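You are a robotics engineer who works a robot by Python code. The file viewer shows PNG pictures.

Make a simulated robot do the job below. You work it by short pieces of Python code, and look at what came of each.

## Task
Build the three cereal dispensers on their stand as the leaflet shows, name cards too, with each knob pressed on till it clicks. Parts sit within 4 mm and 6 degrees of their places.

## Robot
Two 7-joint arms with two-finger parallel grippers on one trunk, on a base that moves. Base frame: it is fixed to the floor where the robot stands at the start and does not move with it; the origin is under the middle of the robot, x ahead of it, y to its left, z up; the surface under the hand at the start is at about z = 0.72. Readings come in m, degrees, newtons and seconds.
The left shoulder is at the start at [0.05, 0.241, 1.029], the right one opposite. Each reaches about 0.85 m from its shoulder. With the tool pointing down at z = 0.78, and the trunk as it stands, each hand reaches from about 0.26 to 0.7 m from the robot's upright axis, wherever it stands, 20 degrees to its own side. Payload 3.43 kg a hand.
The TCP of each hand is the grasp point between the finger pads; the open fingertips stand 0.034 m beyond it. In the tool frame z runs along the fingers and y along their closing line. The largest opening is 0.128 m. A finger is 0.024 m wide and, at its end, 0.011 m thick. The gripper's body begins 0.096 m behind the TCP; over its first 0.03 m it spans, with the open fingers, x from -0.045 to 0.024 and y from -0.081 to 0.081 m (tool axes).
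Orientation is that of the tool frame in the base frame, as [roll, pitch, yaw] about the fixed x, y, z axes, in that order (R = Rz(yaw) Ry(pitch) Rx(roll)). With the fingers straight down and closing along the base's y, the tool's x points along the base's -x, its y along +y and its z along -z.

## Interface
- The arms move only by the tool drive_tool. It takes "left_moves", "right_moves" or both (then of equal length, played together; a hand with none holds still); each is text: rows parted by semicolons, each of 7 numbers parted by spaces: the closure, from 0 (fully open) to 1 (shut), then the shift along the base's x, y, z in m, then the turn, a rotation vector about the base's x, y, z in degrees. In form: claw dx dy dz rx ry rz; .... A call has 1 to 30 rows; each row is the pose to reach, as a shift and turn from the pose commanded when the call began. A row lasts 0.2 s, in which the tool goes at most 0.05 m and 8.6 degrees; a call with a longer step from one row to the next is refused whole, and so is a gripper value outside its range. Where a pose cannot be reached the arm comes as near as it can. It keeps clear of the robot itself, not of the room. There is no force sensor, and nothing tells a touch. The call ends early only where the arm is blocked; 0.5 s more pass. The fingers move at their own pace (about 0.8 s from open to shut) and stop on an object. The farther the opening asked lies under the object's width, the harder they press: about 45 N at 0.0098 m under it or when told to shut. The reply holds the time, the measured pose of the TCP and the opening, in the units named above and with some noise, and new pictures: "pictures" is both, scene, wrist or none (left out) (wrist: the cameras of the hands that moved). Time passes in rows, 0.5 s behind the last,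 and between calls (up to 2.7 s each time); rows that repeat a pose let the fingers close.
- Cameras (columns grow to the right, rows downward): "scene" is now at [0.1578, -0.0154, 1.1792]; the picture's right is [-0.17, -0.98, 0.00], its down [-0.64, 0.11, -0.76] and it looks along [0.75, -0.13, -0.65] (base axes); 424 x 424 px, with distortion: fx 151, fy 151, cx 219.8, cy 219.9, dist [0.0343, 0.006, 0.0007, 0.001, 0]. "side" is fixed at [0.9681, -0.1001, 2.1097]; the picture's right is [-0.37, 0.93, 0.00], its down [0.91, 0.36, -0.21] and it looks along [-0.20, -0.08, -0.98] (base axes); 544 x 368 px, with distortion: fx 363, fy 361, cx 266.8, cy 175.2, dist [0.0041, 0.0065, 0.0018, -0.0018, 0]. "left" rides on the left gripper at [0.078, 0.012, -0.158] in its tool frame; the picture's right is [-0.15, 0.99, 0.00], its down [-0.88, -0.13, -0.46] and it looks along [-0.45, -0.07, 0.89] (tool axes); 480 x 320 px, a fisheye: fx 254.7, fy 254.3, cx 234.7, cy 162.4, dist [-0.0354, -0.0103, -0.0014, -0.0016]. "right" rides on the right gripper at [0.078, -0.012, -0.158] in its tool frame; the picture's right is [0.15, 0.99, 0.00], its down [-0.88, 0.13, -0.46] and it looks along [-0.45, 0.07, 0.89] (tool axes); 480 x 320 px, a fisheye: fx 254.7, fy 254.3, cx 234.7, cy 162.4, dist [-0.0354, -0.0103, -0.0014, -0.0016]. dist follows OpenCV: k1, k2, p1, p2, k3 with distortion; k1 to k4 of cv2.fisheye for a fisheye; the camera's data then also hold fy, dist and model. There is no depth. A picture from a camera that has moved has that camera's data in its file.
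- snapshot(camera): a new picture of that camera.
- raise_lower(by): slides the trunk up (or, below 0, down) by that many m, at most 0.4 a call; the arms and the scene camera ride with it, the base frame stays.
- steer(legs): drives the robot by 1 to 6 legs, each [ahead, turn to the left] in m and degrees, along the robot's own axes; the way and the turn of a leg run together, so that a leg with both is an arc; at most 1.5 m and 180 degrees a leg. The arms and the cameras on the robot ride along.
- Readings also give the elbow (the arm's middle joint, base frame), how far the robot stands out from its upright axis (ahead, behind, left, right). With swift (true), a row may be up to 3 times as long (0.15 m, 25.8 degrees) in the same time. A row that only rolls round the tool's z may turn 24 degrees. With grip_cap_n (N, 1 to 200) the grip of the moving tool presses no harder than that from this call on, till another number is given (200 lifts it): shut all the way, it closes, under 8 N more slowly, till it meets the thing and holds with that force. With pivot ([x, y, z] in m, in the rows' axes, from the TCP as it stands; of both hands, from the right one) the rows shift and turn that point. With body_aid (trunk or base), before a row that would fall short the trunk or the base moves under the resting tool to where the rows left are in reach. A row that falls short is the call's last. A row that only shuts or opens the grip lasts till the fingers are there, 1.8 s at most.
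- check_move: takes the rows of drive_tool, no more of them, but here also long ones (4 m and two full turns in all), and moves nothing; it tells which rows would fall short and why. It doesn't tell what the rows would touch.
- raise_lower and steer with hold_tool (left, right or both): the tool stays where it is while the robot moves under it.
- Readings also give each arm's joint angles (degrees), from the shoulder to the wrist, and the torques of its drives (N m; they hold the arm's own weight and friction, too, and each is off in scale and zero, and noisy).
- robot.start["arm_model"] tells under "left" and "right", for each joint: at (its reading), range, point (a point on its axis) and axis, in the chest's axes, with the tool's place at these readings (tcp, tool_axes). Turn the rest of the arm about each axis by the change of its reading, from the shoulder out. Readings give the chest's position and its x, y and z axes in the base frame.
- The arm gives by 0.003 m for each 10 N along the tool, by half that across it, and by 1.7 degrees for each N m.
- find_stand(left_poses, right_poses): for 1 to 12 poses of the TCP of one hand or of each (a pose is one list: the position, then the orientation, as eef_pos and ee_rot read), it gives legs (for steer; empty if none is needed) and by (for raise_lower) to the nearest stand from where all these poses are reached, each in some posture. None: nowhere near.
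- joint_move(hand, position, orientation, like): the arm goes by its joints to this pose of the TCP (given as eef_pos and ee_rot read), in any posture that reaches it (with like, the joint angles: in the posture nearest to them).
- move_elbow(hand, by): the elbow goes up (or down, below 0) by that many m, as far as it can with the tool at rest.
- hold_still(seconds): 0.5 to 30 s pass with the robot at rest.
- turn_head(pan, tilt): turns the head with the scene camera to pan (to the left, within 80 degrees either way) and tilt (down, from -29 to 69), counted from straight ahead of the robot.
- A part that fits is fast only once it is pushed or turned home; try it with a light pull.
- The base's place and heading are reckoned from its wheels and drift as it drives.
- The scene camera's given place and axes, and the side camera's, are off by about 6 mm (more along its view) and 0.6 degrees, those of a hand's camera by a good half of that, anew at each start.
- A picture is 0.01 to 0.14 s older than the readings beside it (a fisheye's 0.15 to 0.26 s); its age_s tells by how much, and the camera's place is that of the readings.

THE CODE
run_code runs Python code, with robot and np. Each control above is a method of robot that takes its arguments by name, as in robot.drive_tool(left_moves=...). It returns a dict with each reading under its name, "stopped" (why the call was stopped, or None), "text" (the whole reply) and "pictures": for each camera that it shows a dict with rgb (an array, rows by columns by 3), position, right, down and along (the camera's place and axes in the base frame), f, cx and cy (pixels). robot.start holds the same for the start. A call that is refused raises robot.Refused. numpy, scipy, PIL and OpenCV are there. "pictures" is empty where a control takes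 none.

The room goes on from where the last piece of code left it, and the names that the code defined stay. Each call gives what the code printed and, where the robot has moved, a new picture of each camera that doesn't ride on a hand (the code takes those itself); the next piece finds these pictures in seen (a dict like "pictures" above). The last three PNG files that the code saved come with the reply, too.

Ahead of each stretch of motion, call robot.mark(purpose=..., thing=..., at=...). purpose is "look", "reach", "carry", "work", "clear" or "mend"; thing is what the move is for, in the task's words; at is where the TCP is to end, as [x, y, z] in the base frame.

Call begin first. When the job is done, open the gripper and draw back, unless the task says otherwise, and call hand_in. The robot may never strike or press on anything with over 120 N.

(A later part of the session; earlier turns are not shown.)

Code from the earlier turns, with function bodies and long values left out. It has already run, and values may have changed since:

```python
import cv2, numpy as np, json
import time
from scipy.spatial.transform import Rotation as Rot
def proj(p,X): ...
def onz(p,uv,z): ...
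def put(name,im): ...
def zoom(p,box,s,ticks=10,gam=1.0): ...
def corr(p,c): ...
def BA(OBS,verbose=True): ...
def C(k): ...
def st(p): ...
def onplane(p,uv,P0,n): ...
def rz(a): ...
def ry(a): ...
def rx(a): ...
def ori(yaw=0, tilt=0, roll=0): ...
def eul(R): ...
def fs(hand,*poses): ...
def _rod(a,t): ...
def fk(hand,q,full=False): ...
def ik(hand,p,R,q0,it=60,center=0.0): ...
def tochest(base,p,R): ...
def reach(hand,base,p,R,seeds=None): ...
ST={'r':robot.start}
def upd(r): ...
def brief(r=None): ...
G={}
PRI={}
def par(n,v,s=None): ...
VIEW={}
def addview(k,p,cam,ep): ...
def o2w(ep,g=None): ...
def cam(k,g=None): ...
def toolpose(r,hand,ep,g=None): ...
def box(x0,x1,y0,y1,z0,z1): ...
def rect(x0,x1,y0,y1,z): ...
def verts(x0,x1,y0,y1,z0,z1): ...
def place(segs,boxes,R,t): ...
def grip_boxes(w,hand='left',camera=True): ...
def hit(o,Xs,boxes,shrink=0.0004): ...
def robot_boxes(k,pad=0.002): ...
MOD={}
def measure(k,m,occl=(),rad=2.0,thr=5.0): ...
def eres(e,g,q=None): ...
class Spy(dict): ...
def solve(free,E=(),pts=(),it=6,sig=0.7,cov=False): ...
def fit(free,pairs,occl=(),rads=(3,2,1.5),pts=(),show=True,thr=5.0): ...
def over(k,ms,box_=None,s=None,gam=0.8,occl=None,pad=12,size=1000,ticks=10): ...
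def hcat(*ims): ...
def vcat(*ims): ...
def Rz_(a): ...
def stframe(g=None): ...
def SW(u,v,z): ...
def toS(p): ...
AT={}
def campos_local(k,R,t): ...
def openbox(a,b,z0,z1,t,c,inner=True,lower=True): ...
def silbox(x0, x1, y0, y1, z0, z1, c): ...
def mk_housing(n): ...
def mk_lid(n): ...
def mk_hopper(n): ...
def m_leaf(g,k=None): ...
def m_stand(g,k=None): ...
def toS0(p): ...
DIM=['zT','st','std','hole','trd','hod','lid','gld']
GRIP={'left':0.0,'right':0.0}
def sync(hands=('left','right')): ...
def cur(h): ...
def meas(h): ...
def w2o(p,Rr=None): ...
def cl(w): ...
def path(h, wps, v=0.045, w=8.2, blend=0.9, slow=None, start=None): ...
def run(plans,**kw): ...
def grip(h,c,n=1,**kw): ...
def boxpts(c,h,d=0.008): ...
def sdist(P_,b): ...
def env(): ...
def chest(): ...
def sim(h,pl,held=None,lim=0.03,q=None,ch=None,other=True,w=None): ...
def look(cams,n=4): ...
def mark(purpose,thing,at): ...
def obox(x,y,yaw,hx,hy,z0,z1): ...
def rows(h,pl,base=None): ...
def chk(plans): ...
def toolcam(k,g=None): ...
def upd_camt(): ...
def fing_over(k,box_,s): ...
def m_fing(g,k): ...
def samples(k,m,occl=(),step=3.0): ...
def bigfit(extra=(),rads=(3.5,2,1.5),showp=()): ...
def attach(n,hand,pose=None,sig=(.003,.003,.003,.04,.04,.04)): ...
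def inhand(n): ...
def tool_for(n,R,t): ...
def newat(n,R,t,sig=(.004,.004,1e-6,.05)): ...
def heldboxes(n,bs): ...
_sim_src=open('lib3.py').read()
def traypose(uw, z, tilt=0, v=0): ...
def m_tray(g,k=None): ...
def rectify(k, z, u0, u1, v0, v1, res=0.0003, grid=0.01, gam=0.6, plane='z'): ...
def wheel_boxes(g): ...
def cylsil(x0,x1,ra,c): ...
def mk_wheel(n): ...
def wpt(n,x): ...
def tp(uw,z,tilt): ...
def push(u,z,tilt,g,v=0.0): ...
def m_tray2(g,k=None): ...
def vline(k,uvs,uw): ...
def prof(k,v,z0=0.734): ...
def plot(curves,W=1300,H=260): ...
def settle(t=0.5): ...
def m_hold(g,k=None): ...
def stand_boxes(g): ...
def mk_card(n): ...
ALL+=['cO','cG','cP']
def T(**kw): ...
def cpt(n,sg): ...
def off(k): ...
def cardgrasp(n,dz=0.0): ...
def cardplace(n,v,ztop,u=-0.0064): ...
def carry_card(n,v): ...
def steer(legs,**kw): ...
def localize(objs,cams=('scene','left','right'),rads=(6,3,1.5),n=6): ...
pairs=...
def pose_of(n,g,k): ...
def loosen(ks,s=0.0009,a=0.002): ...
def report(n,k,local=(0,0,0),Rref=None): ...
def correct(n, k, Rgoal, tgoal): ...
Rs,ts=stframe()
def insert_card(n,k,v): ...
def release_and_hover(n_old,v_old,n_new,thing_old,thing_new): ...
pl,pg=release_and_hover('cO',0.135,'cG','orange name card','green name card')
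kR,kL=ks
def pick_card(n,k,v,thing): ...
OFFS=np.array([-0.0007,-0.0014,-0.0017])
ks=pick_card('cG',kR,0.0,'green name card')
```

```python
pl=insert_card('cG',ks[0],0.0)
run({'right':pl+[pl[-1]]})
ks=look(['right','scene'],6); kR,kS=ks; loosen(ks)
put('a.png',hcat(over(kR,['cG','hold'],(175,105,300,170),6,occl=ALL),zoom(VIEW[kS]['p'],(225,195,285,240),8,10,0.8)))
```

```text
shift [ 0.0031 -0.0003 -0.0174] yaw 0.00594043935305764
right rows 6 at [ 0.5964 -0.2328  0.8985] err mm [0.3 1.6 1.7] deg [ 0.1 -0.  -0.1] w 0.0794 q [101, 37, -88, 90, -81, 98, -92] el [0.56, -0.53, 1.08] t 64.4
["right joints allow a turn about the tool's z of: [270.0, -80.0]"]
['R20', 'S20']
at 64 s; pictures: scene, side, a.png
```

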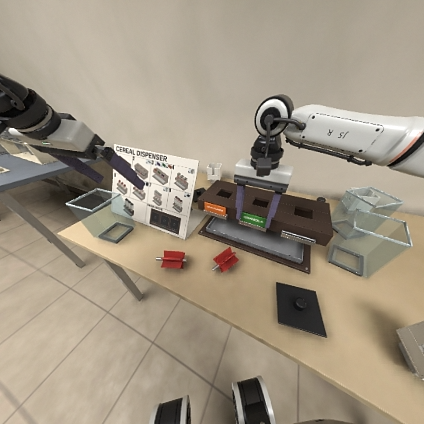

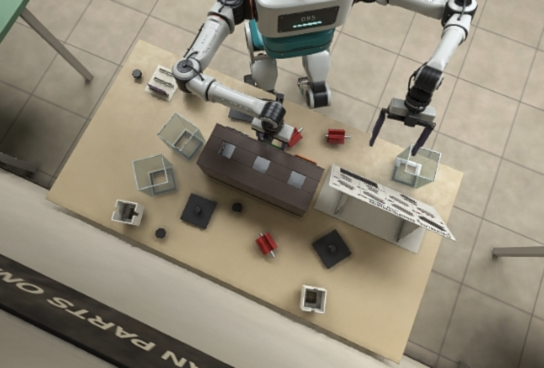

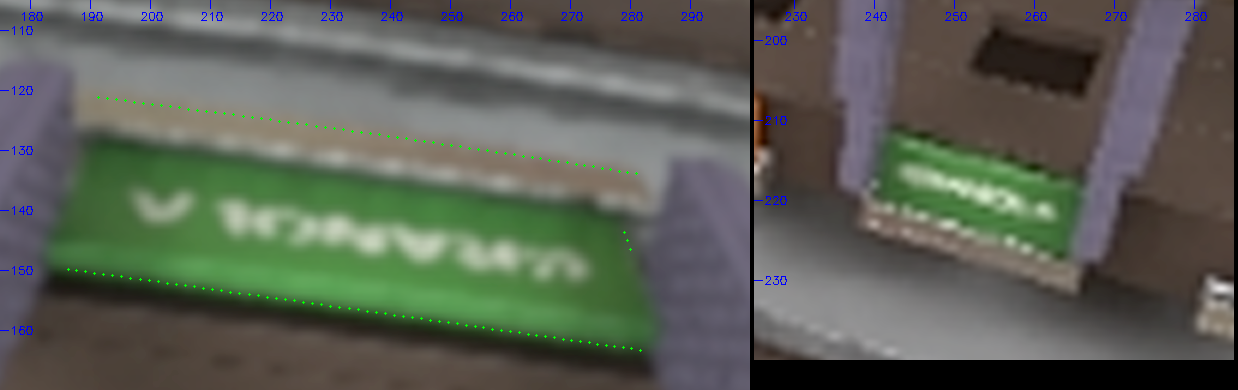

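```python
pl,pg=release_and_hover('cG',0.0,'cP','green name card','purple name card')
mark('reach','purple name card',pg)
run({'right':pl+[pl[-1]]})
ks=look(['right'],6); kR=ks[0]; loosen(ks,0.0015)
E=fit(['v_'+kR],[(kR,m) for m in('cP',)]+[(kR,'hA')],ALL,rads=(4,2,1.5)); print(off(kR)[0])
put('b.png',over(kR,['cP'],(170,90,300,160),5,occl=ALL))
assert np.median(np.abs(eres(E[0],G)))<0.35 and len(E[0]['I'])>25
OFFS=np.array([-0.0004,-0.0016,-0.0005])
ks=pick_card('cP',kR,-0.135,'purple name card')
```

```text
right n 21 ikerr 0.0000@20 margin 0 j6@10 qend [82, 131, -90, 116, -88, 82, -161] el [0.23, -0.83, 1.06] | finger-stand 2@0, finger-cG 5@1, finger-cP 7@20, finger-rack 9@20, finger-hA 24@19, finger-table 28@20
check: every row is in reach
right rows 20 at [ 0.5148 -0.7583  0.8235] err mm [-0.3  0.   0.7] deg [ 0.1 -0.1 -0.1] w 0.0931 q [82, 131, -83, 116, -84, 88, -161] el [0.22, -0.83, 1.07] t 68.8
["right joints allow a turn about the tool's z of: [330.0, -10.0]"]
['R21']
R21/cP:33,0.26 R21/hA:109,0.20
[-0.0003 -0.0034 -0.0029]
right rows 6 at [ 0.5144 -0.7622  0.78  ] err mm [-0.4 -0.5  0. ] deg [ 0.1 -0.1 -0.1] w 0.0793 q [84, 131, -93, 115, -89, 82, -161] el [0.23, -0.83, 1.06] t 71.6
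["right joints allow a turn about the tool's z of: [330.0, -10.0]"]
right n 17 ikerr 0.0000@10 margin 0 j6@10 qend [97, 61, -78, 109, -80, 106, -96] el [0.53, -0.65, 1.07] | held-rack -6@0, finger-stand 5@16, held-table 7@0, held-stand 8@16, finger-rack 11@0
check: every row is in reach
right rows 18 at [ 0.5889 -0.3685  0.9151] err mm [ 0.5  0.6 -0.4] deg [-0.1 -0.  -0.1] w 0.0793 q [-29, 135, 31, 108, -54, 73, -110] el [0.47, -0.63, 1.23] t 75.6
["right joints allow a turn about the tool's z of: [290.0, -70.0]"]
['R22', 'L22', 'S22']
in11_cP [ 0.001  -0.     -0.0009 -0.0024  0.009  -0.0001] sd [0.0005 0.0004 0.0009 0.0163 0.0075 0.009 ]
R22/cP:59,0.10 R22/hold:53,0.36 R22/stand:141,0.11 L22/hold:30,0.16 L22/stand:85,0.08 S22/cP:18,0.21 S22/hold:45,0.11 S22/stand:113,0.06
cP in stand frame [-0.0107 -0.1339  0.902 ] rot [0.12 0.58 0.17]
cP in stand frame [-0.0111 -0.1338  0.8617] rot [0.12 0.58 0.17]
off [-0.0002 -0.0027 -0.0016] inhand [-0.0065 -0.      0.0151]
at 76 s; pictures: scene, side, b.png, a.png
```

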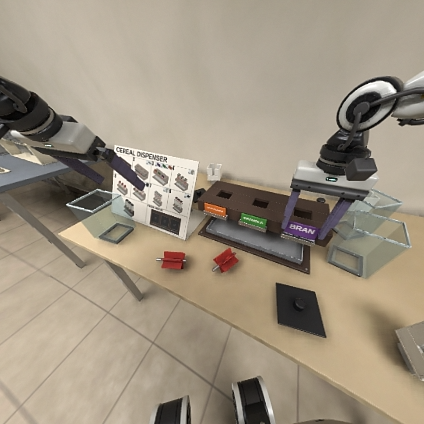

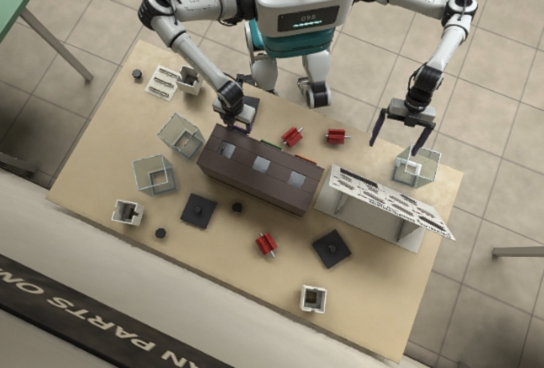

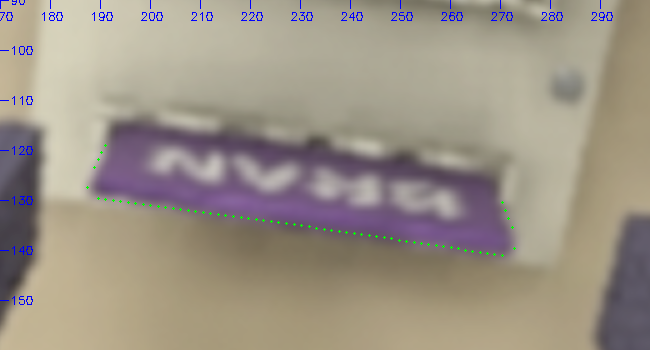

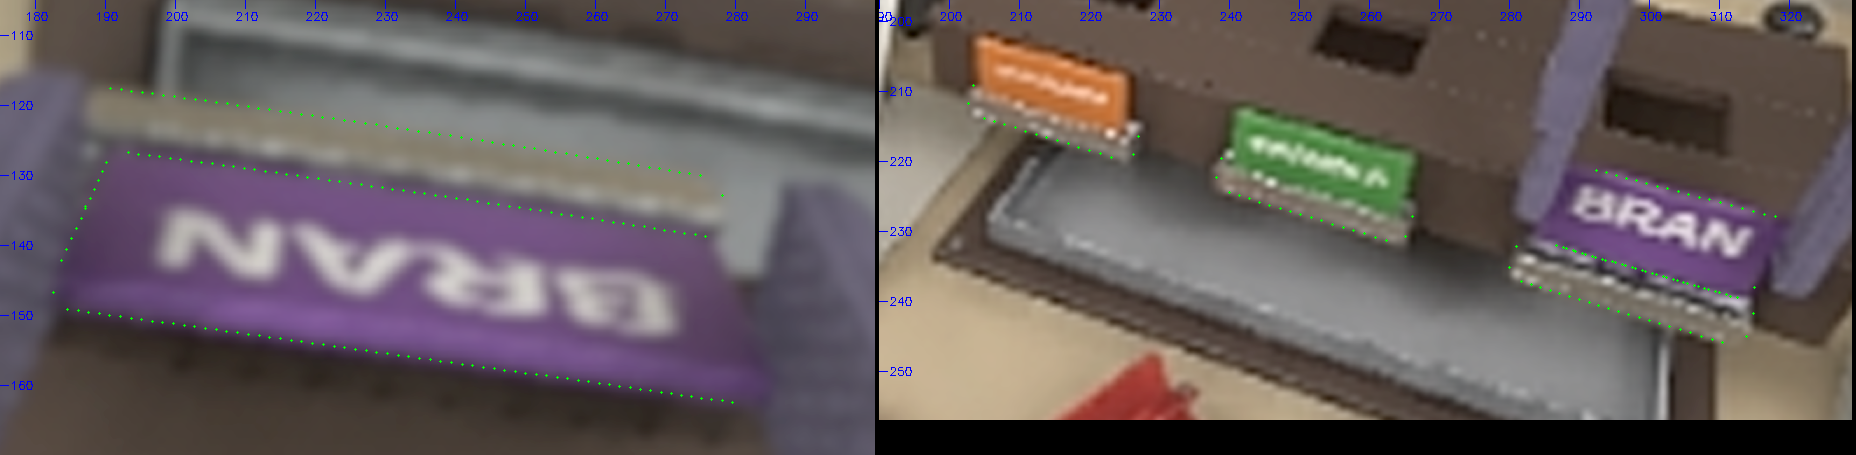

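```python
pl=insert_card('cP',ks[0],-0.135)
run({'right':pl+[pl[-1]]})
ks=look(['right','scene'],6); kR,kS=ks; loosen(ks)
put('a.png',hcat(over(kR,['cP','hold'],(175,105,300,170),6,occl=ALL),zoom(VIEW[kS]['p'],(270,208,330,253),8,10,0.8)))
```

```text
shift [ 0.004  -0.0012 -0.0212] yaw 0.1727458706739254
right rows 6 at [ 0.5917 -0.3696  0.8955] err mm [-0.7  0.8  1.1] deg [ 0.1 -0.1  0.1] w 0.0793 q [-31, 134, 30, 109, -56, 70, -109] el [0.47, -0.63, 1.22] t 76.9
["right joints allow a turn about the tool's z of: [290.0, -70.0]"]
['R23', 'S23']
at 77 s; pictures: scene, side, a.png
```

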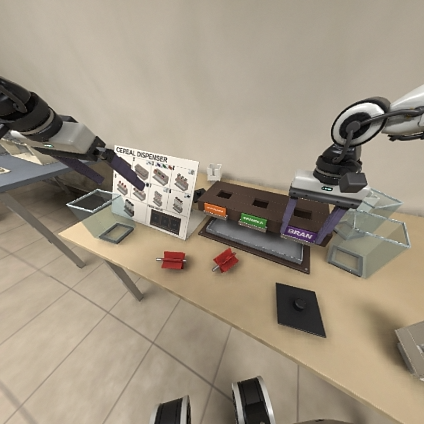

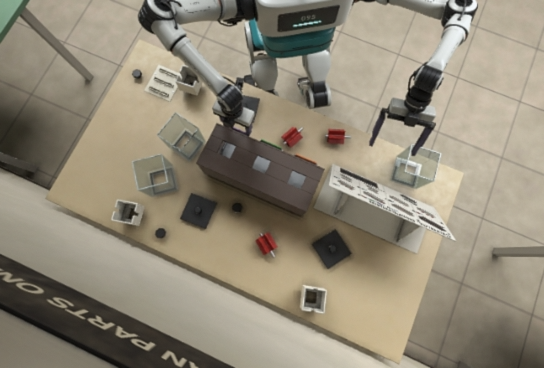

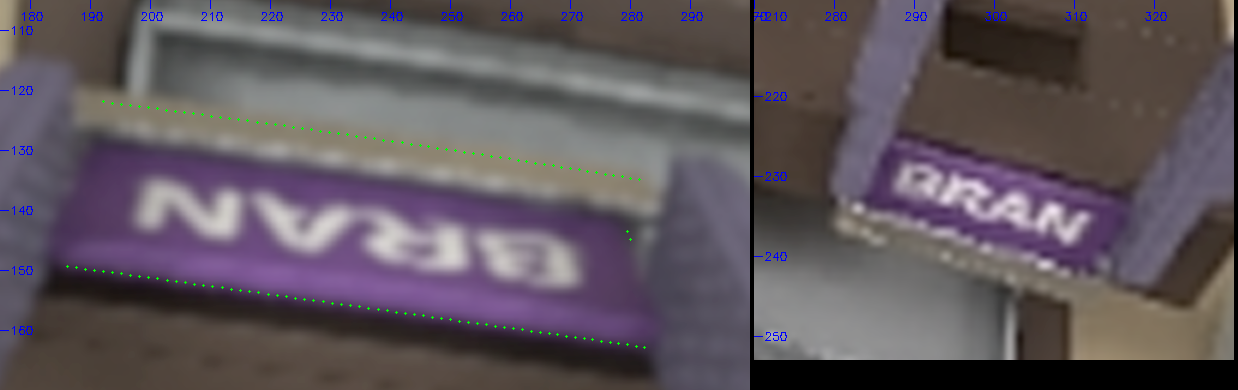

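```python
def rectobj(k,n,origin,ax1,ax2,r1,r2,res=0.0002,gam=1.0,grid=0.01):
    # picture of a plane of part n: right=ax1, up=ax2
    R,t=pose_of(n,G,k); a=np.arange(r1[0],r1[1],res); b=np.arange(r2[1],r2[0],-res); A,B=np.meshgrid(a,b)
    P_=(np.array(origin,float)+A[...,None]*np.array(ax1)+B[...,None]*np.array(ax2)).reshape(-1,3)@R.T+t
    uv=proj(cam(k),P_).reshape(A.shape+(2,)).astype(np.float32)
    im=cv2.remap(VIEW[k]['p']['rgb'],uv[...,0],uv[...,1],cv2.INTER_CUBIC); im=(255*(im/255.)**gam).astype(np.uint8)
    for x in np.arange(np.ceil(r2[0]/grid)*grid,r2[1],grid):
        r=int(round((r2[1]-x)/res)); cv2.line(im,(0,r),(8,r),(0,0,255),1); cv2.putText(im,'%d'%round(x*1000),(9,r+4),0,0.38,(0,0,255),1)
    for x in np.arange(np.ceil(r1[0]/grid)*grid,r1[1],grid):
        c=int(round((x-r1[0])/res)); cv2.line(im,(c,0),(c,8),(0,0,255),1); cv2.putText(im,'%d'%round(x*1000),(c-10,20),0,0.38,(0,0,255),1)
    cv2.putText(im,k,(im.shape[1]-40,im.shape[0]-5),0,0.5,(255,0,0),1); return im
a=G['hod'][0]
put('a.png',hcat(*[rectobj(k,'hA',(x,0,0),(0,1,0),(0,0,1),(-.045,.045),(0.0,0.115),0.00024) for k,x in(('L1',a),('R0',a),('R13',a-.004),('R21',a-.004))]))
put('b.png',hcat(zoom(VIEW['R21']['p'],(290,30,440,190),4,10),zoom(VIEW['R15']['p'],(150,0,330,130),4,10),rectobj('S1','hA',(-a+.004,0,0),(0,1,0),(0,0,1),(-.045,.045),(0.0,0.115),0.0003)))
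put('c.png',hcat(zoom(VIEW['L2']['p']['rgb'][::-1,::-1],(275,95,355,165),10,0),zoom(VIEW['L5']['p']['rgb'][::-1,::-1],(440,95,470,130),14,0),zoom(VIEW['S2']['p'],(148,160,178,188),14,0)))
```

```text
at 77 s; pictures: a.png, b.png, c.png
```

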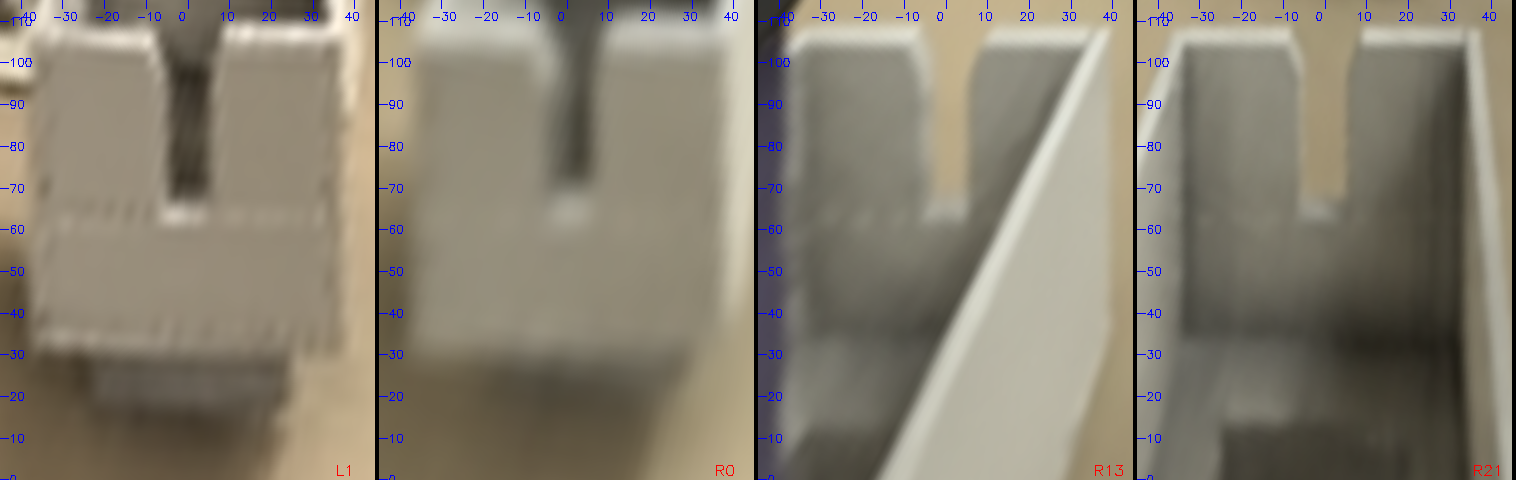

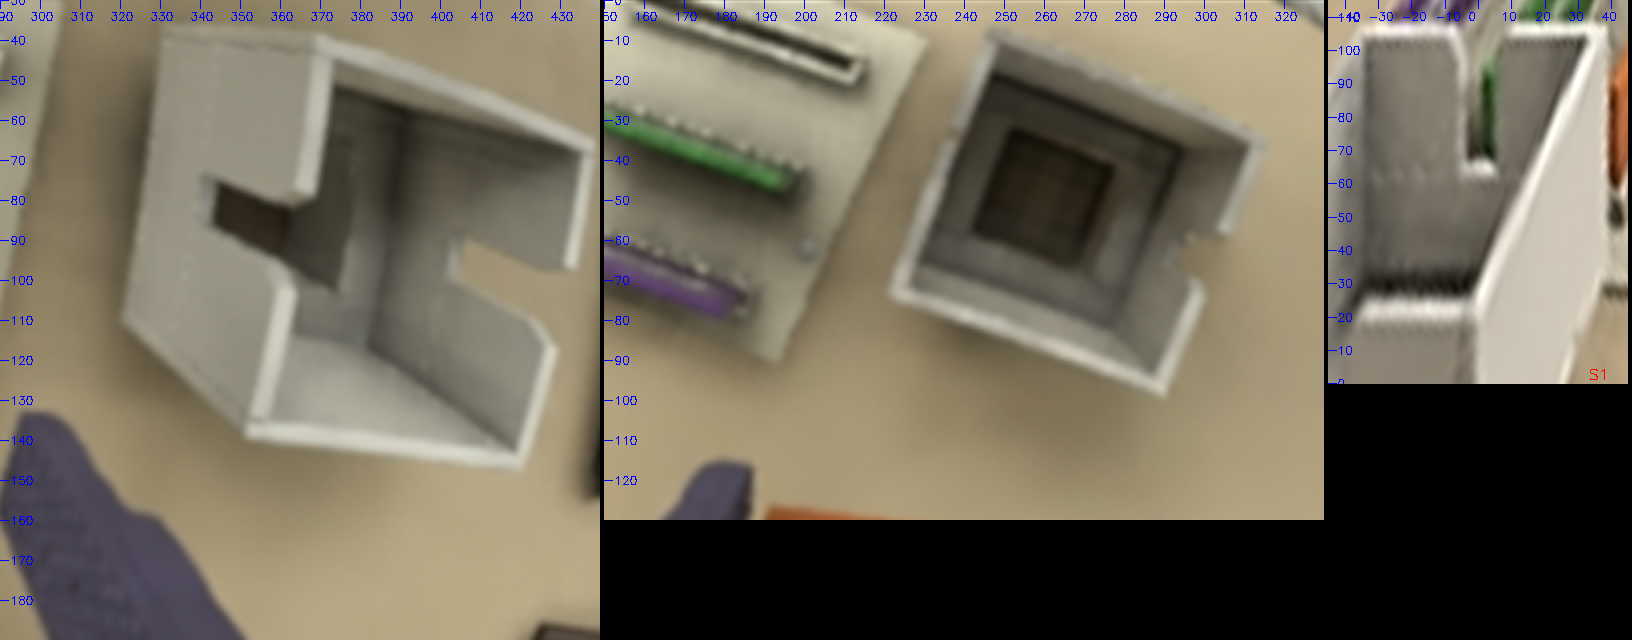

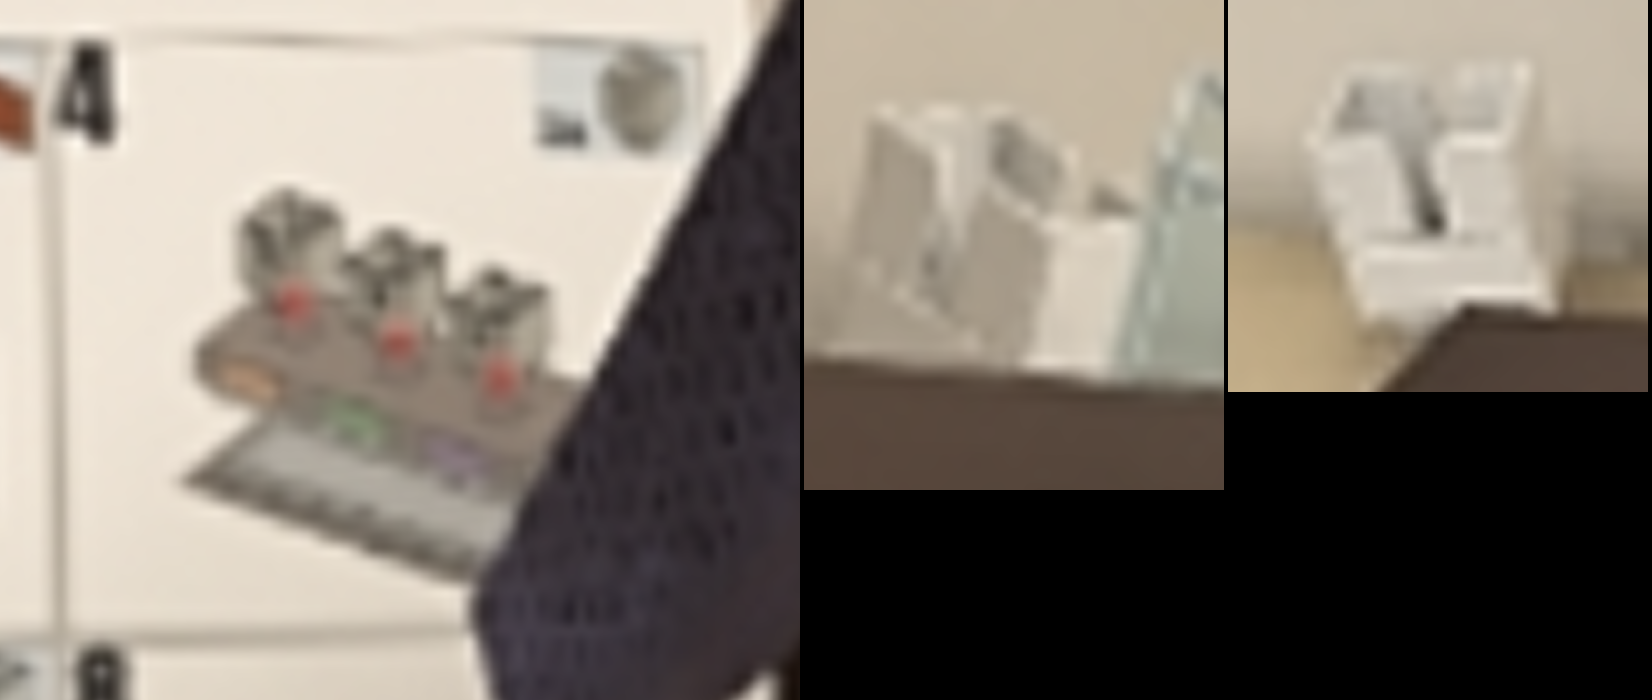

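```python
def mk_housing(n):
    def f(g,k=None):
        a,b,z0,z1,sp=g['hod']; R,t=pose_of(n,g,k); c=campos_local(k,R,t); w=0.004; sl=0.013
        s=[]
        for p,q in silbox(-a,a,-b,b,z0,z1,c):
            if p[2]==z1 and q[2]==z1 and p[0]==q[0]:
                e=0 if (p==q).all() else 1
                s+=[(p,p+e*np.array([0,b-sl,0])),(q,q-e*np.array([0,b-sl,0]))]
            else: s.append((p,q))
        if k and k[0]!='D':
            s+=silbox(-sp,sp,-sp,sp,0,z0,c)
            if k[0] in 'LR' and np.linalg.norm(c)<0.33:   # near walls' inner top edges
                wi=g['how'][0]
                for sg in(1,-1):
                    if c[0]*sg>a-w: s+=[((sg*(a-wi),-b+.005,z1),(sg*(a-wi),-sl,z1)),((sg*(a-wi),sl,z1),(sg*(a-wi),b-.005,z1))]
                    if c[1]*sg>b-w: s+=[((-a+.005,sg*(b-wi),z1),(a-.005,sg*(b-wi),z1))]
        return place(s,openbox(a,b,z0,z1,0.003,c)[1]+[box(-a,a,-b,b,z0,z0+0.004),box(-sp,sp,-sp,sp,0,z0)],R,t)
    MOD[n]=f
def campos_local(k,R,t):
    if not k: return np.array([0,0,1.])
    v=VIEW[k]; d=v.setdefault('cl',{}); key=tuple((np.array(t)/0.03).round().astype(int))
    for kk,(t0,R0_,c) in d.items():
        if np.linalg.norm(t0-t)<0.012 and np.abs(R0_-R).max()<0.15: return c
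    c=R.T@(cam(k)['position']-t); d[len(d)]=(np.array(t),R.copy(),c); return c
par('how',0.004,0.001); DIM.append('how')
par('hod',[0.038,0.0375,0.030,0.105,0.024],[.001,.001,.002,.002,.002])
for n in('hA','hB','hC'): mk_housing(n)
pairs+=[(k,m) for k in('R16','R19','R22','S16','S22','L22') for m in('stand','hold')]+[(k,m) for k in('R18','R21') for m in('hA','lA','fing')]+[('R18','cG'),('R18','cP'),('R21','cP'),('R13','cO'),('R13','cG'),('R13','cP'),('R19','w2'),('R16','w2'),('R16','w1'),('R22','lA')]
for k in VIEW:
    if k[0]!='D': PRI['v_'+k]=(np.zeros(6),np.array([.0006]*3+[.0017]*3))
objs=['tray','hA','hB','hC','lA','lB','lC','gL','gM','gF','w1','w2','cO','cG','cP']
t0=time.time()
E=bigfit(objs+['in2_tray','at1_tray','whd'],rads=(2.5,1.5),showp=['fin','hA','hB','hC']); print(time.time()-t0)
print({k:(G['v_'+k]*1000).round(1).tolist() for k in ('R13','R15','R16','R18','R19','R21','R22')})
```

```text
c_scene [0.0093 0.0016 0.0113 0.0102 0.0016 0.0074]
c_side [-0.0023 -0.004  -0.0001  0.0021 -0.0003  0.0046]
c_left [ 0.0029 -0.0004  0.0006 -0.0007 -0.0056  0.0056]
c_right [-0.0019  0.0021  0.0004  0.0083 -0.0059  0.0061]
e1 [ 0.0003  0.0022 -0.0012]
e2 [-0.0004  0.0026 -0.0016]
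zT [0.721]
st [ 0.6113 -0.2334 -0.0374]
std [ 0.8811  0.209   0.1639  0.838  -0.0229  0.7294]
hole [0.0761 0.0254 0.1348]
trd [0.179  0.0585 0.0218]
hod [0.0378 0.0377 0.029  0.1047 0.0231]
lid [0.0533 0.0065 0.0125 0.012  0.035 ]
gld [0.0521 0.0127 0.1676]
trw [0.0033]
hld [0.013  0.0448 0.8355 0.8497 0.1352]
how [0.0037]
fin [0.001  0.0122 0.0113 0.0338]
hA [ 0.4529 -0.6379  0.      1.6259]
hB [ 1.0165 -0.6256  0.      1.7567]
hC [1.0463 0.0995 0.     0.2413]
bad: D0/hC:22,0.41 D0/lA:28,0.37 D0/gL:42,0.31 D0/gF:40,0.42 D1/hC:22,0.43 D1/gF:40,0.58 R1/gL:26,0.32 R5/fing:33,0.43 R5/stand:28,0.45 R0/hold:76,0.35 R1/hold:41,0.41 R12/hold:85,0.32 R0/w2:47,0.30 R0/w1:40,0.33 R15/hA:57,0.41 R13/cP:8,0.34 R22/lA:48,0.45
53.786327600479126
{'R13': [0.9, 0.8, -0.5, 0.1, -0.6, 1.1], 'R15': [-1.6, -1.1, -1.2, -1.6, 2.6, -0.6], 'R16': [-0.5, 0.1, 0.6, 1.4, 0.1, 1.3], 'R18': [0.8, 0.5, 0.4, 0.4, -0.7, 0.4], 'R19': [0.9, 0.2, 0.3, 0.8, -0.6, 1.1], 'R21': [-0.1, 0.1, -0.7, 0.6, -1.8, 0.2], 'R22': [0.5, -0.5, -0.1, -1.3, -0.6, 0.9]}
at 77 s; pictures: none, as the robot has not moved
```

```python
Rs,ts=stframe(); syaw=np.degrees(G['st'][2]); zT=G['zT'][0]
HOB=[box(-.038,.038,-.038,.038,0.03,0.105),box(-.024,.024,-.024,.024,0,0.03)]
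p0,R0=cur('right'); wC=cl(0.093); wH=cl(0.10)
R,t=pose_of('hA',G,None); yawA=np.degrees(G['hA'][3])-180
Rg=ori(yawA,0); pg=t+[0,0,0.105-0.040+0.034]
g0=GRIP['right']; GRIP['right']=wC
pl=[(p0,R0,wC)]+path('right',[(p0+[-0.004,0,0.035],R0,wC,0.025),(p0+[-0.04,-0.09,0.045],rz(-30)@R0,wH),(pg+[0.005,0.015,0.085],rz(8)@Rg,wH),(pg+[0,0,0.06],Rg,wH,0.03)],blend=0.75); GRIP['right']=g0
newat('cP',Rs,SW(-0.0064,-0.135,0.879),sig=(.002,.002,.002,.02,.02,.05))
q=sim('right',pl+[(pg+[0,0,0.03],Rg,wH),(pg,Rg,wH)])
pH=SW(0.076,0,0.8811+0.005+0.099); RH=ori(syaw,0)
pl2=path('right',[(pg+[0,0,0.05],Rg,1),(pg+[0.06,0.08,0.16],rz(25)@Rg,1),(pH+[-0.03,-0.06,0.025],RH,1),(pH,RH,1)],start=(pg,Rg))
sim('right',pl2,q=q)
chk({'right':pl+[(pg,Rg,wH)]+pl2})
```

```text
right n 17 ikerr 0.0000@16 margin 2 j4@16 qend [60, 136, -72, 142, -79, 71, -53] el [0.22, -0.81, 1.15] | finger-stand 2@0, finger-cP 6@2, finger-hA 12@15
right n 16 ikerr 0.0172@15 margin 0 j2@13 qend [-66, 147, 82, 66, -74, 101, -112] el [0.54, -0.51, 1.15] | finger-hA 18@1
check: right hand would fall short: row 16 (row 16: joint 1, 2 at its end (1 is at the shoulder); short by 0.028 m and 0.0 degrees; another posture of the arm reaches the last pose; with body_aid the robot looks for a place from which the rows are in reach)
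at 77 s; pictures: scene, side
```

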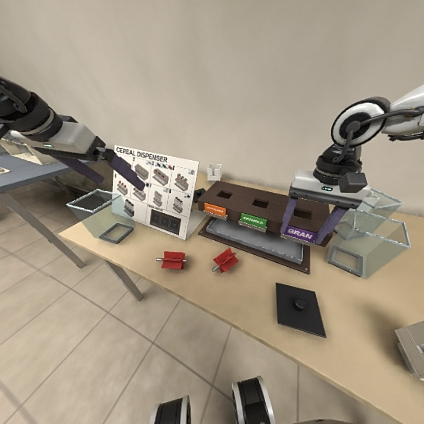

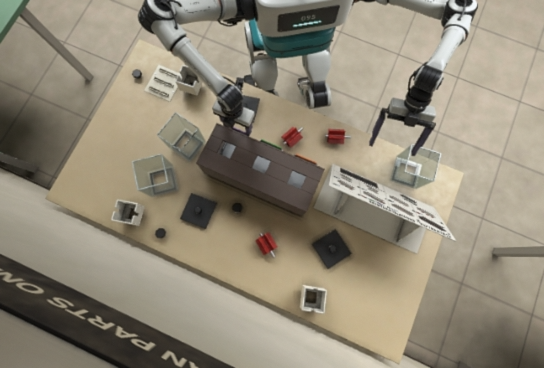

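```python
mark('reach','housing',pg)
run({'right':pl+[pl[-1]]})
ks=look(['right','scene'],6); kR,kS=ks; loosen(ks)
E=fit(['v_'+kR],[(kR,'hA'),(kR,'lA')],ALL,rads=(4,2,1.5)); print(off(kR)[0],Rot.from_matrix(off(kR)[1]).as_rotvec(degrees=True))
put('a.png',hcat(over(kR,['hA'],(140,60,340,230),4.5,occl=ALL),zoom(VIEW[kS]['p'],(190,190,335,265),5,10,0.8)))
```

```text
right rows 16 at [ 0.4531 -0.6383  0.881 ] err mm [ 0.3 -0.4  1. ] deg [ 0.2  0.  -0.2] w 0.1002 q [62, 139, -59, 139, -68, 82, -56] el [0.21, -0.81, 1.15] t 80.7
["right joints allow a turn about the tool's z of: [230.0, -120.0]"]
['R24', 'S24']
R24/hA:12,0.27
[ 0.0002 -0.0007 -0.0003] [-0.17    0.0911  0.1906]
at 81 s; pictures: scene, side, a.png
```

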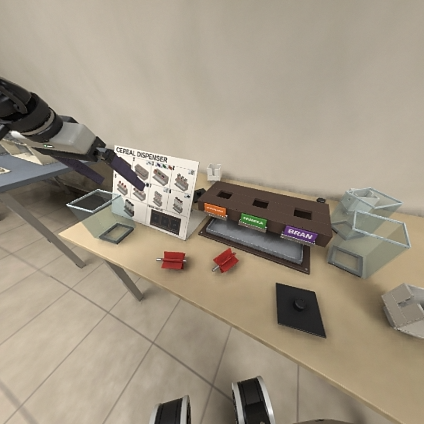

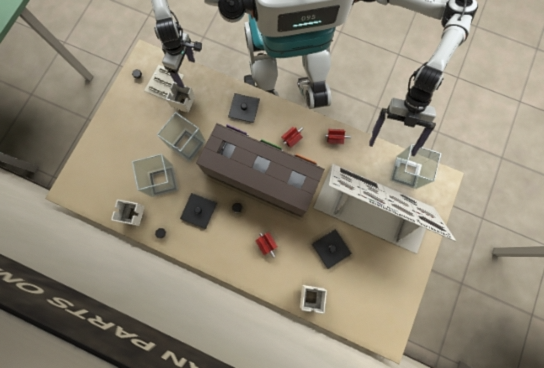

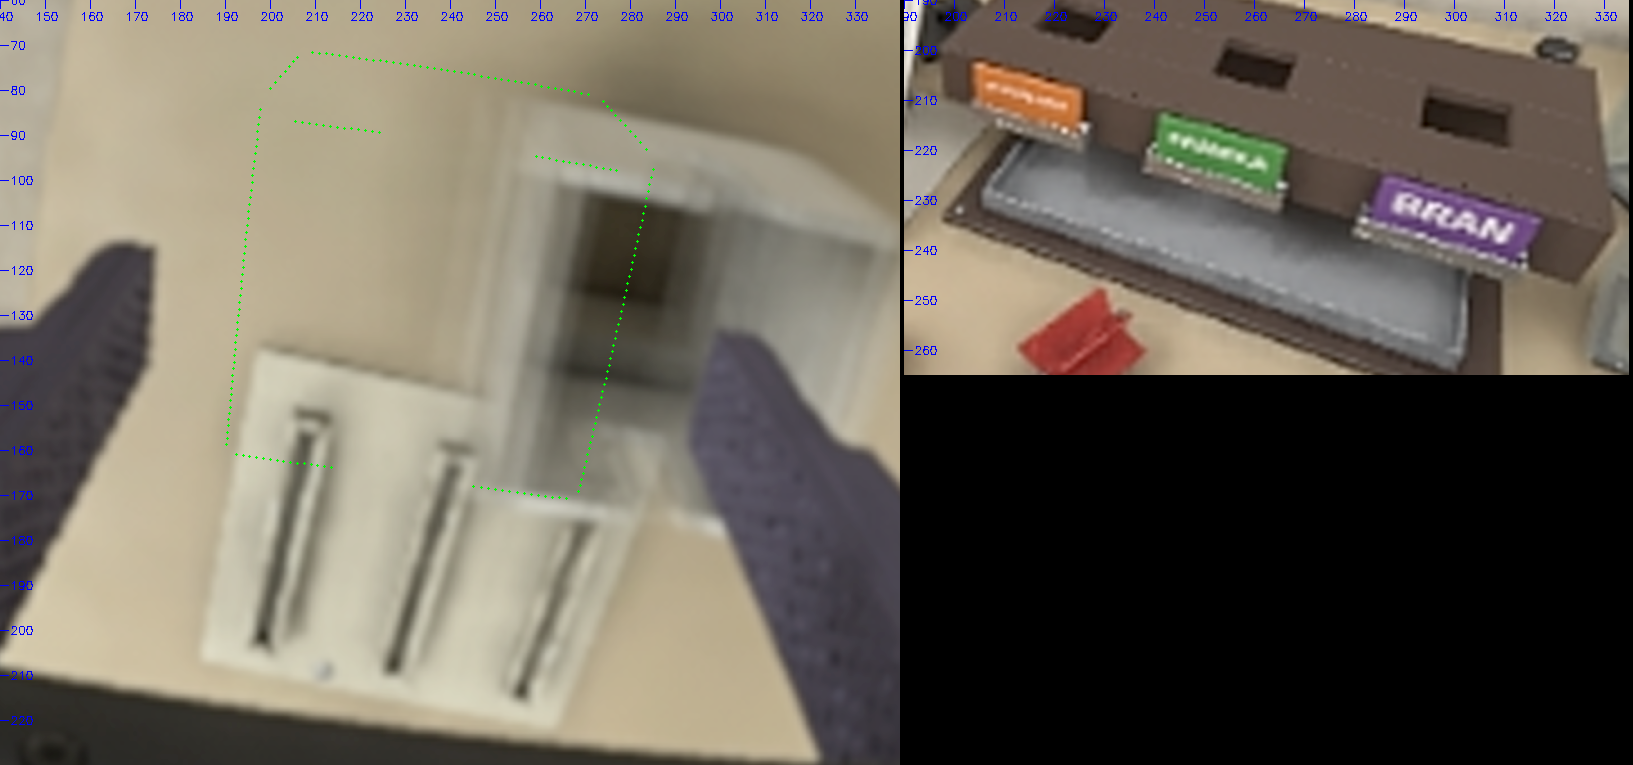

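```python
settle(1.0)
ks=look(['right','scene','side'],6); kR,kS,kD=ks
put('a.png',hcat(zoom(VIEW[kR]['p'],(140,0,480,240),3,20),zoom(VIEW[kD]['p'],(135,40,225,150),6.5,10)))
put('b.png',zoom(VIEW[kS]['p'],(310,220,424,370),5,10))
brief()
```

```text
['R25', 'S25', 'D25']
left [0.4805, 0.1478, 0.9902] [179.9, 30.3, -172.1] w 0.1283 q [112.2, 43.2, -94.2, 86.6, -84.8, 73.5, -159.6] el [0.073, 0.1715, 1.1288]
right [0.4543, -0.641, 0.881] [179.9, -0.2, 93.1] w 0.1002 q [62.1, 138.6, -59.0, 139.4, -67.8, 81.6, -56.0] el [0.2071, -0.8049, 1.1526]
base [0.082, -0.3466, 32.5] chest [0.0781, -0.3438, 1.0392] t 81.8 head [-10.0, 40.5]
at 82 s; pictures: scene, side, a.png, b.png
```

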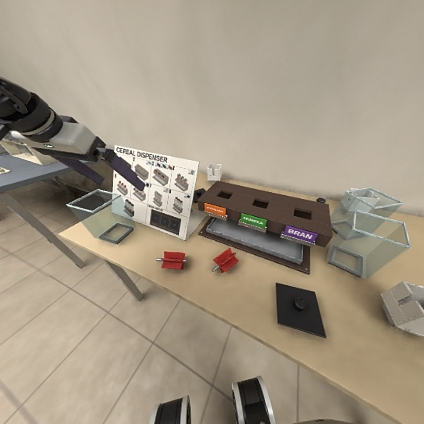

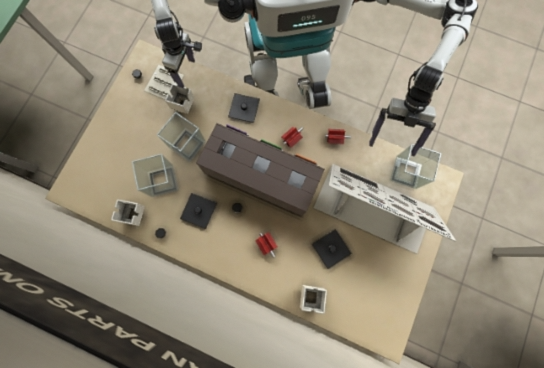

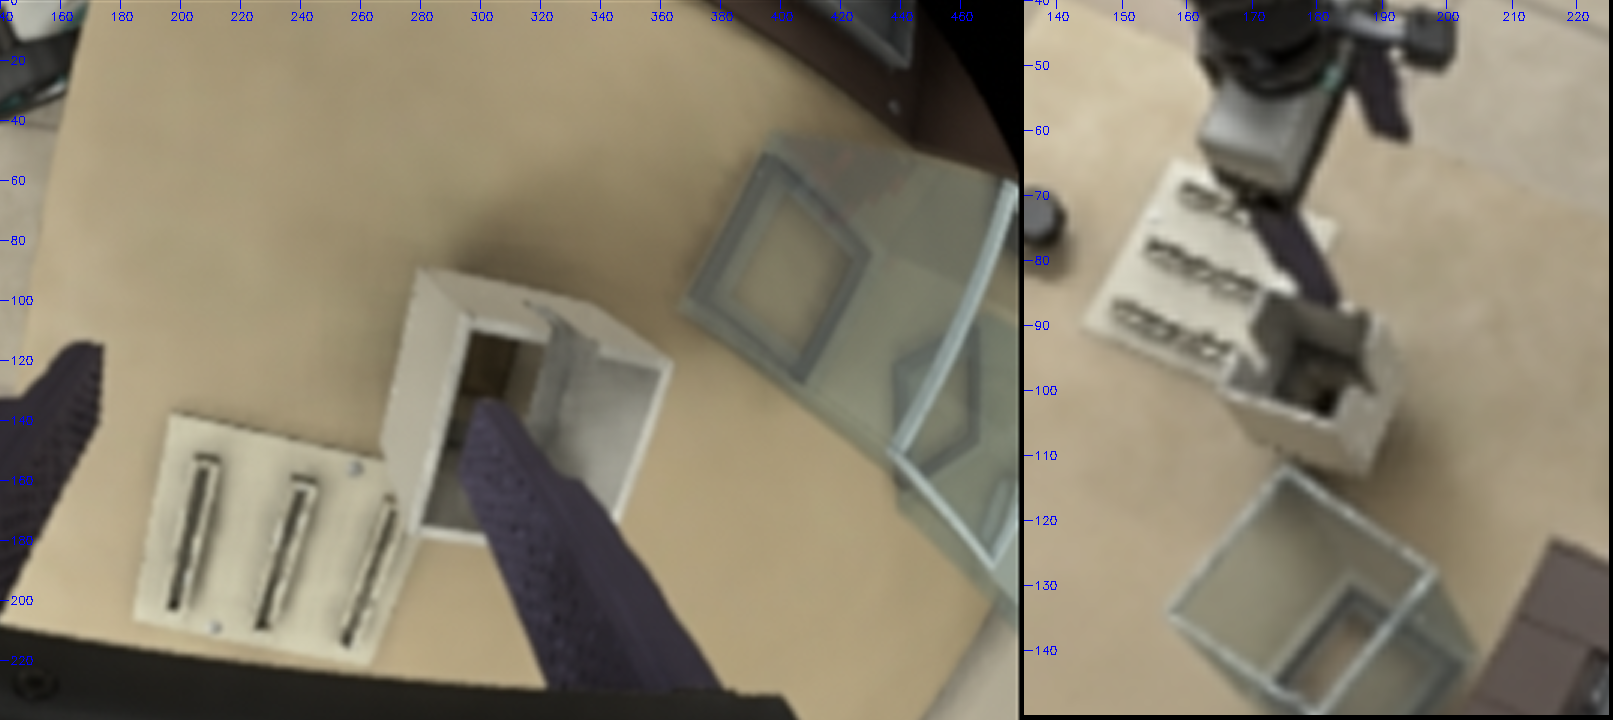

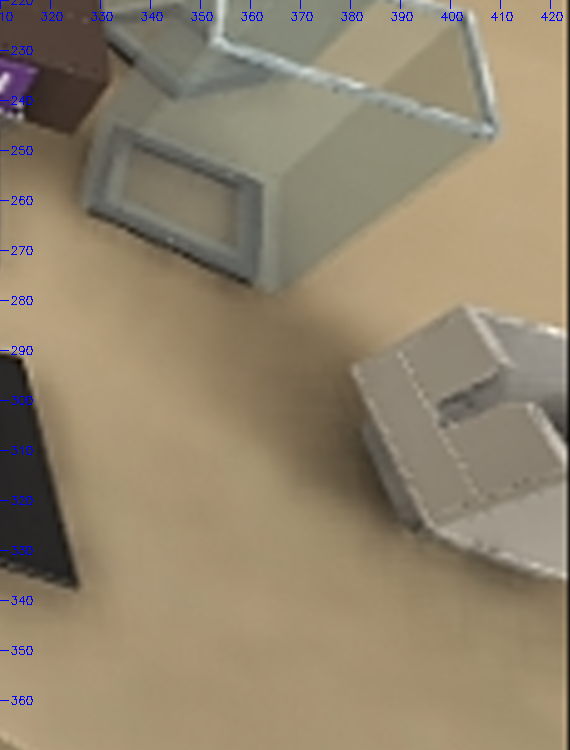

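```python
print(onz(cam(kR),[(295,104),(364,121),(277,177)],0.8257),onz(cam(kD),[(164.3,99.8),(183.5,106.5)],0.8257))
c=onz(cam(kR),[(364,121),(277,177)],0.8257).mean(0)
pn=newat('hA',rz(87),[c[0],c[1],zT],sig=(.01,.01,1e-6,.1))
for k in ks: VIEW[k]['at']=dict(AT)
pg_=newat('gM',*pose_of('gM',G,None))
for k in ks: VIEW[k]['at']=dict(AT)
E=fit([pn,pg_]+['v_'+k for k in ks],[(k,m) for k in ks for m in('hA','gM')]+[(kS,'stand'),(kS,'lA')],ALL,rads=(5,3,1.5)); print(G['gM'])
put('a.png',hcat(over(kR,['hA','gM'],(255,30,480,200),4,occl=ALL),over(kS,['hA'],(370,270,424,345),7,occl=ALL)))
```

```text
[[ 0.4993 -0.6043  0.8257]
 [ 0.5729 -0.6015  0.8257]
 [ 0.5037 -0.679   0.8257]] [[ 0.5773 -0.6762  0.8257]
 [ 0.575  -0.5975  0.8257]]
at13_hA [ 0.5386 -0.6402  0.      1.6265] sd [0.0004 0.0004 0.     0.0056]
at14_gM [ 0.6889 -0.5532  0.     -0.2586] sd [0.0005 0.0004 0.     0.0065]
R25/hA:72,0.10 R25/gM:65,0.47 S25/hA:45,0.20 S25/gM:66,0.27 D25/hA:16,0.18 D25/gM:32,0.40 S25/stand:125,0.08 S25/lA:55,0.15
[ 0.6877 -0.5542  0.     -0.2292]
at 82 s; pictures: a.png
```

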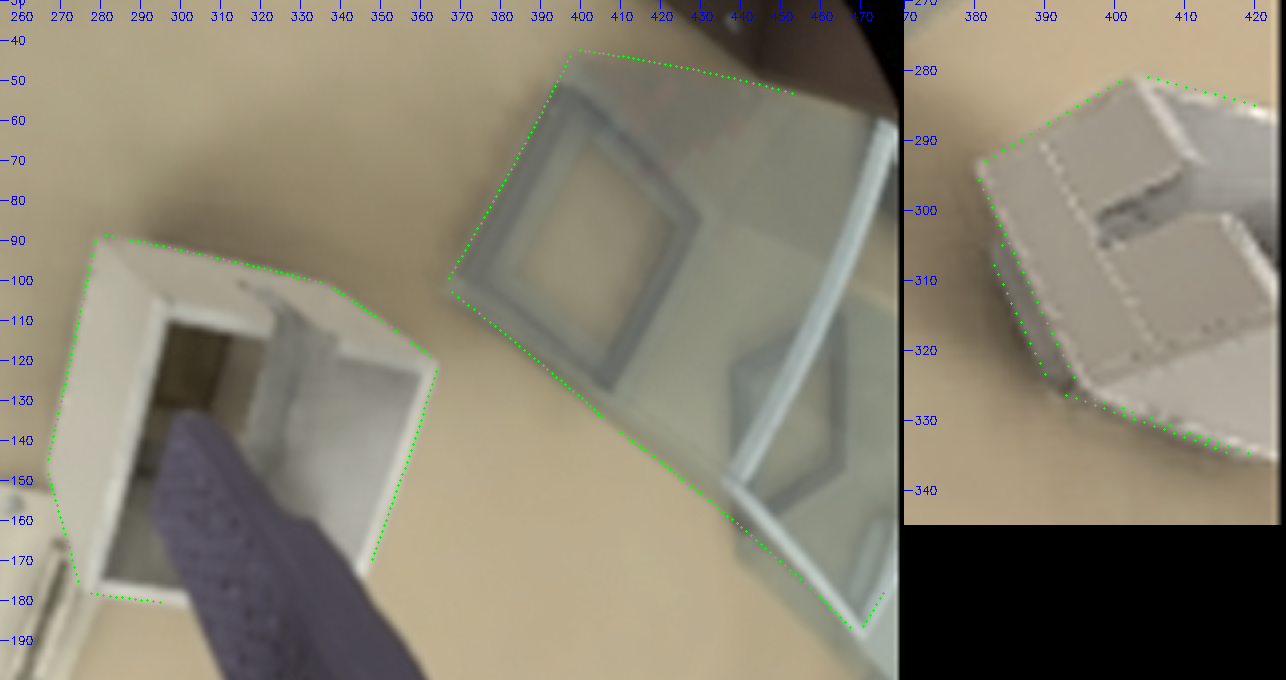

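```python
AT.pop('gM')
for k in ks: VIEW[k]['at']=dict(AT)
R,t=pose_of('hA',G,None); yawA=np.degrees(G[pn][3])-180
Rg=ori(yawA,0); pg=t+[0,0,0.105-0.038+0.034]
mark('mend','housing',pg)
def trunk(by,**kw):
    r=upd(robot.raise_lower(by=by,**kw)); sync(); brief()
trunk(0.09,hold_tool='left')
_s=_sim_src[_sim_src.index('def sim('):_sim_src.index("NV={'n':1}")].replace("hp=np.concatenate([boxpts(c,hh,0.006) for c,hh in held]) if held else None","hp=np.concatenate([boxpts(c,hh,0.008)@Ri.T+ti for Ri,ti,c,hh in held]) if held else None; QS=[q]")
_s=_s.replace("        if err>worst[0]","        QS.append(q)\n        if err>worst[0]").replace("    return q\n","    QS=np.array(QS); d=np.abs(np.diff(QS,axis=0)); print('   max step',d.max(0).round(0).astype(int).tolist(),'min',QS.min(0).round(0).astype(int).tolist(),'max',QS.max(0).round(0).astype(int).tolist())\n    return q\n")
exec(_s)
pl=path('right',[(pg+[-0.005,0,0.095],Rg,wH,0.03),(pg+[0,0,0.062],Rg,wH,0.02)],blend=0.75)
q=sim('right',pl+[(pg+[0,0,0.03],Rg,wH),(pg,Rg,wH)]); chk({'right':pl+[(pg,Rg,wH)]})
```

```text
left [0.4806, 0.1477, 0.9899] [179.9, 30.3, -172.1] w 0.1283 q [104.4, 46.0, -98.4, 92.8, -92.0, 63.7, -155.6] el [0.067, 0.1834, 1.1802]
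right [0.4542, -0.6405, 0.9676] [179.9, -0.2, 93.1] w 0.1002 q [62.4, 138.4, -59.1, 139.3, -67.9, 81.8, -55.9] el [0.2033, -0.8027, 1.2379]
base [0.082, -0.3466, 32.5] chest [0.0777, -0.3437, 1.1286] t 83.9 head [-10.0, 40.5]
right n 9 ikerr 0.0000@0 margin 16 j4@3 qend [49, 115, -77, 124, -90, 61, -50] el [0.34, -0.81, 1.21] | finger-hA 12@7
   max step [2, 5, 4, 4, 4, 5, 2] min [49, 115, -77, 124, -90, 61, -56] max [62, 138, -59, 139, -68, 82, -50]
check: every row is in reach
at 84 s; pictures: scene, side
```

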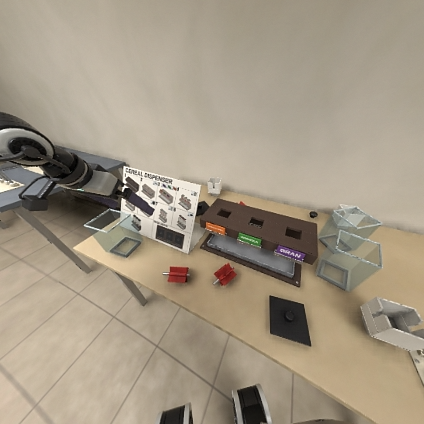

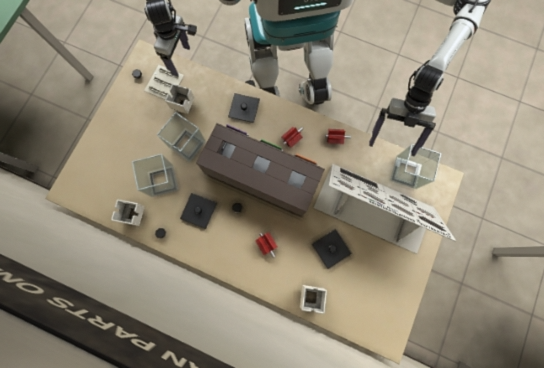

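```python
r=upd(robot.move_elbow(hand='right',by=-0.11)); brief()
q=sim('right',pl+[(pg+[0,0,0.03],Rg,wH),(pg,Rg,wH)])
if chk({'right':pl+[(pg,Rg,wH)]}):
    mark('reach','housing',pg)
    run({'right':pl+[pl[-1]]})
    ks=look(['right','scene'],6); kR,kS=ks; loosen(ks)
    E=fit(['v_'+kR],[(kR,'hA'),(kR,'lA')],ALL,rads=(4,2,1.5)); print(off(kR)[0],Rot.from_matrix(off(kR)[1]).as_rotvec(degrees=True))
    put('a.png',over(kR,['hA'],(140,60,340,230),4,occl=ALL))
```

```text
left [0.4817, 0.1484, 0.9901] [179.9, 30.3, -172.1] w 0.1283 q [104.7, 45.9, -98.6, 92.7, -91.8, 63.8, -155.7] el [0.067, 0.1834, 1.1802]
right [0.454, -0.6406, 0.9674] [179.9, -0.2, 93.1] w 0.1002 q [91.1, 128.9, -70.6, 139.2, -74.7, 103.4, -48.7] el [0.2324, -0.8304, 1.129]
base [0.0819, -0.3466, 32.5] chest [0.0786, -0.3421, 1.1273] t 85.4 head [-10.0, 40.5]
right n 9 ikerr 0.0000@0 margin 16 j4@3 qend [70, 114, -91, 124, -94, 70, -50] el [0.32, -0.82, 1.16] | finger-hA 12@7
   max step [3, 4, 5, 4, 3, 6, 1] min [70, 114, -91, 124, -94, 70, -52] max [91, 129, -71, 139, -75, 103, -49]
check: every row is in reach
right rows 8 at [ 0.5392 -0.6384  0.8855] err mm [0.6 1.8 1.5] deg [-0.2  0.1 -0.1] w 0.1002 q [80, 116, -85, 126, -89, 84, -51] el [0.3, -0.82, 1.15] t 87.1
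["right joints allow a turn about the tool's z of: [220.0, -120.0]"]
['R26', 'S26']
R26/hA:75,0.15
[-0.0003  0.0007 -0.0038] [ 0.2056 -0.0403  0.0841]
at 87 s; pictures: scene, side, a.png
```

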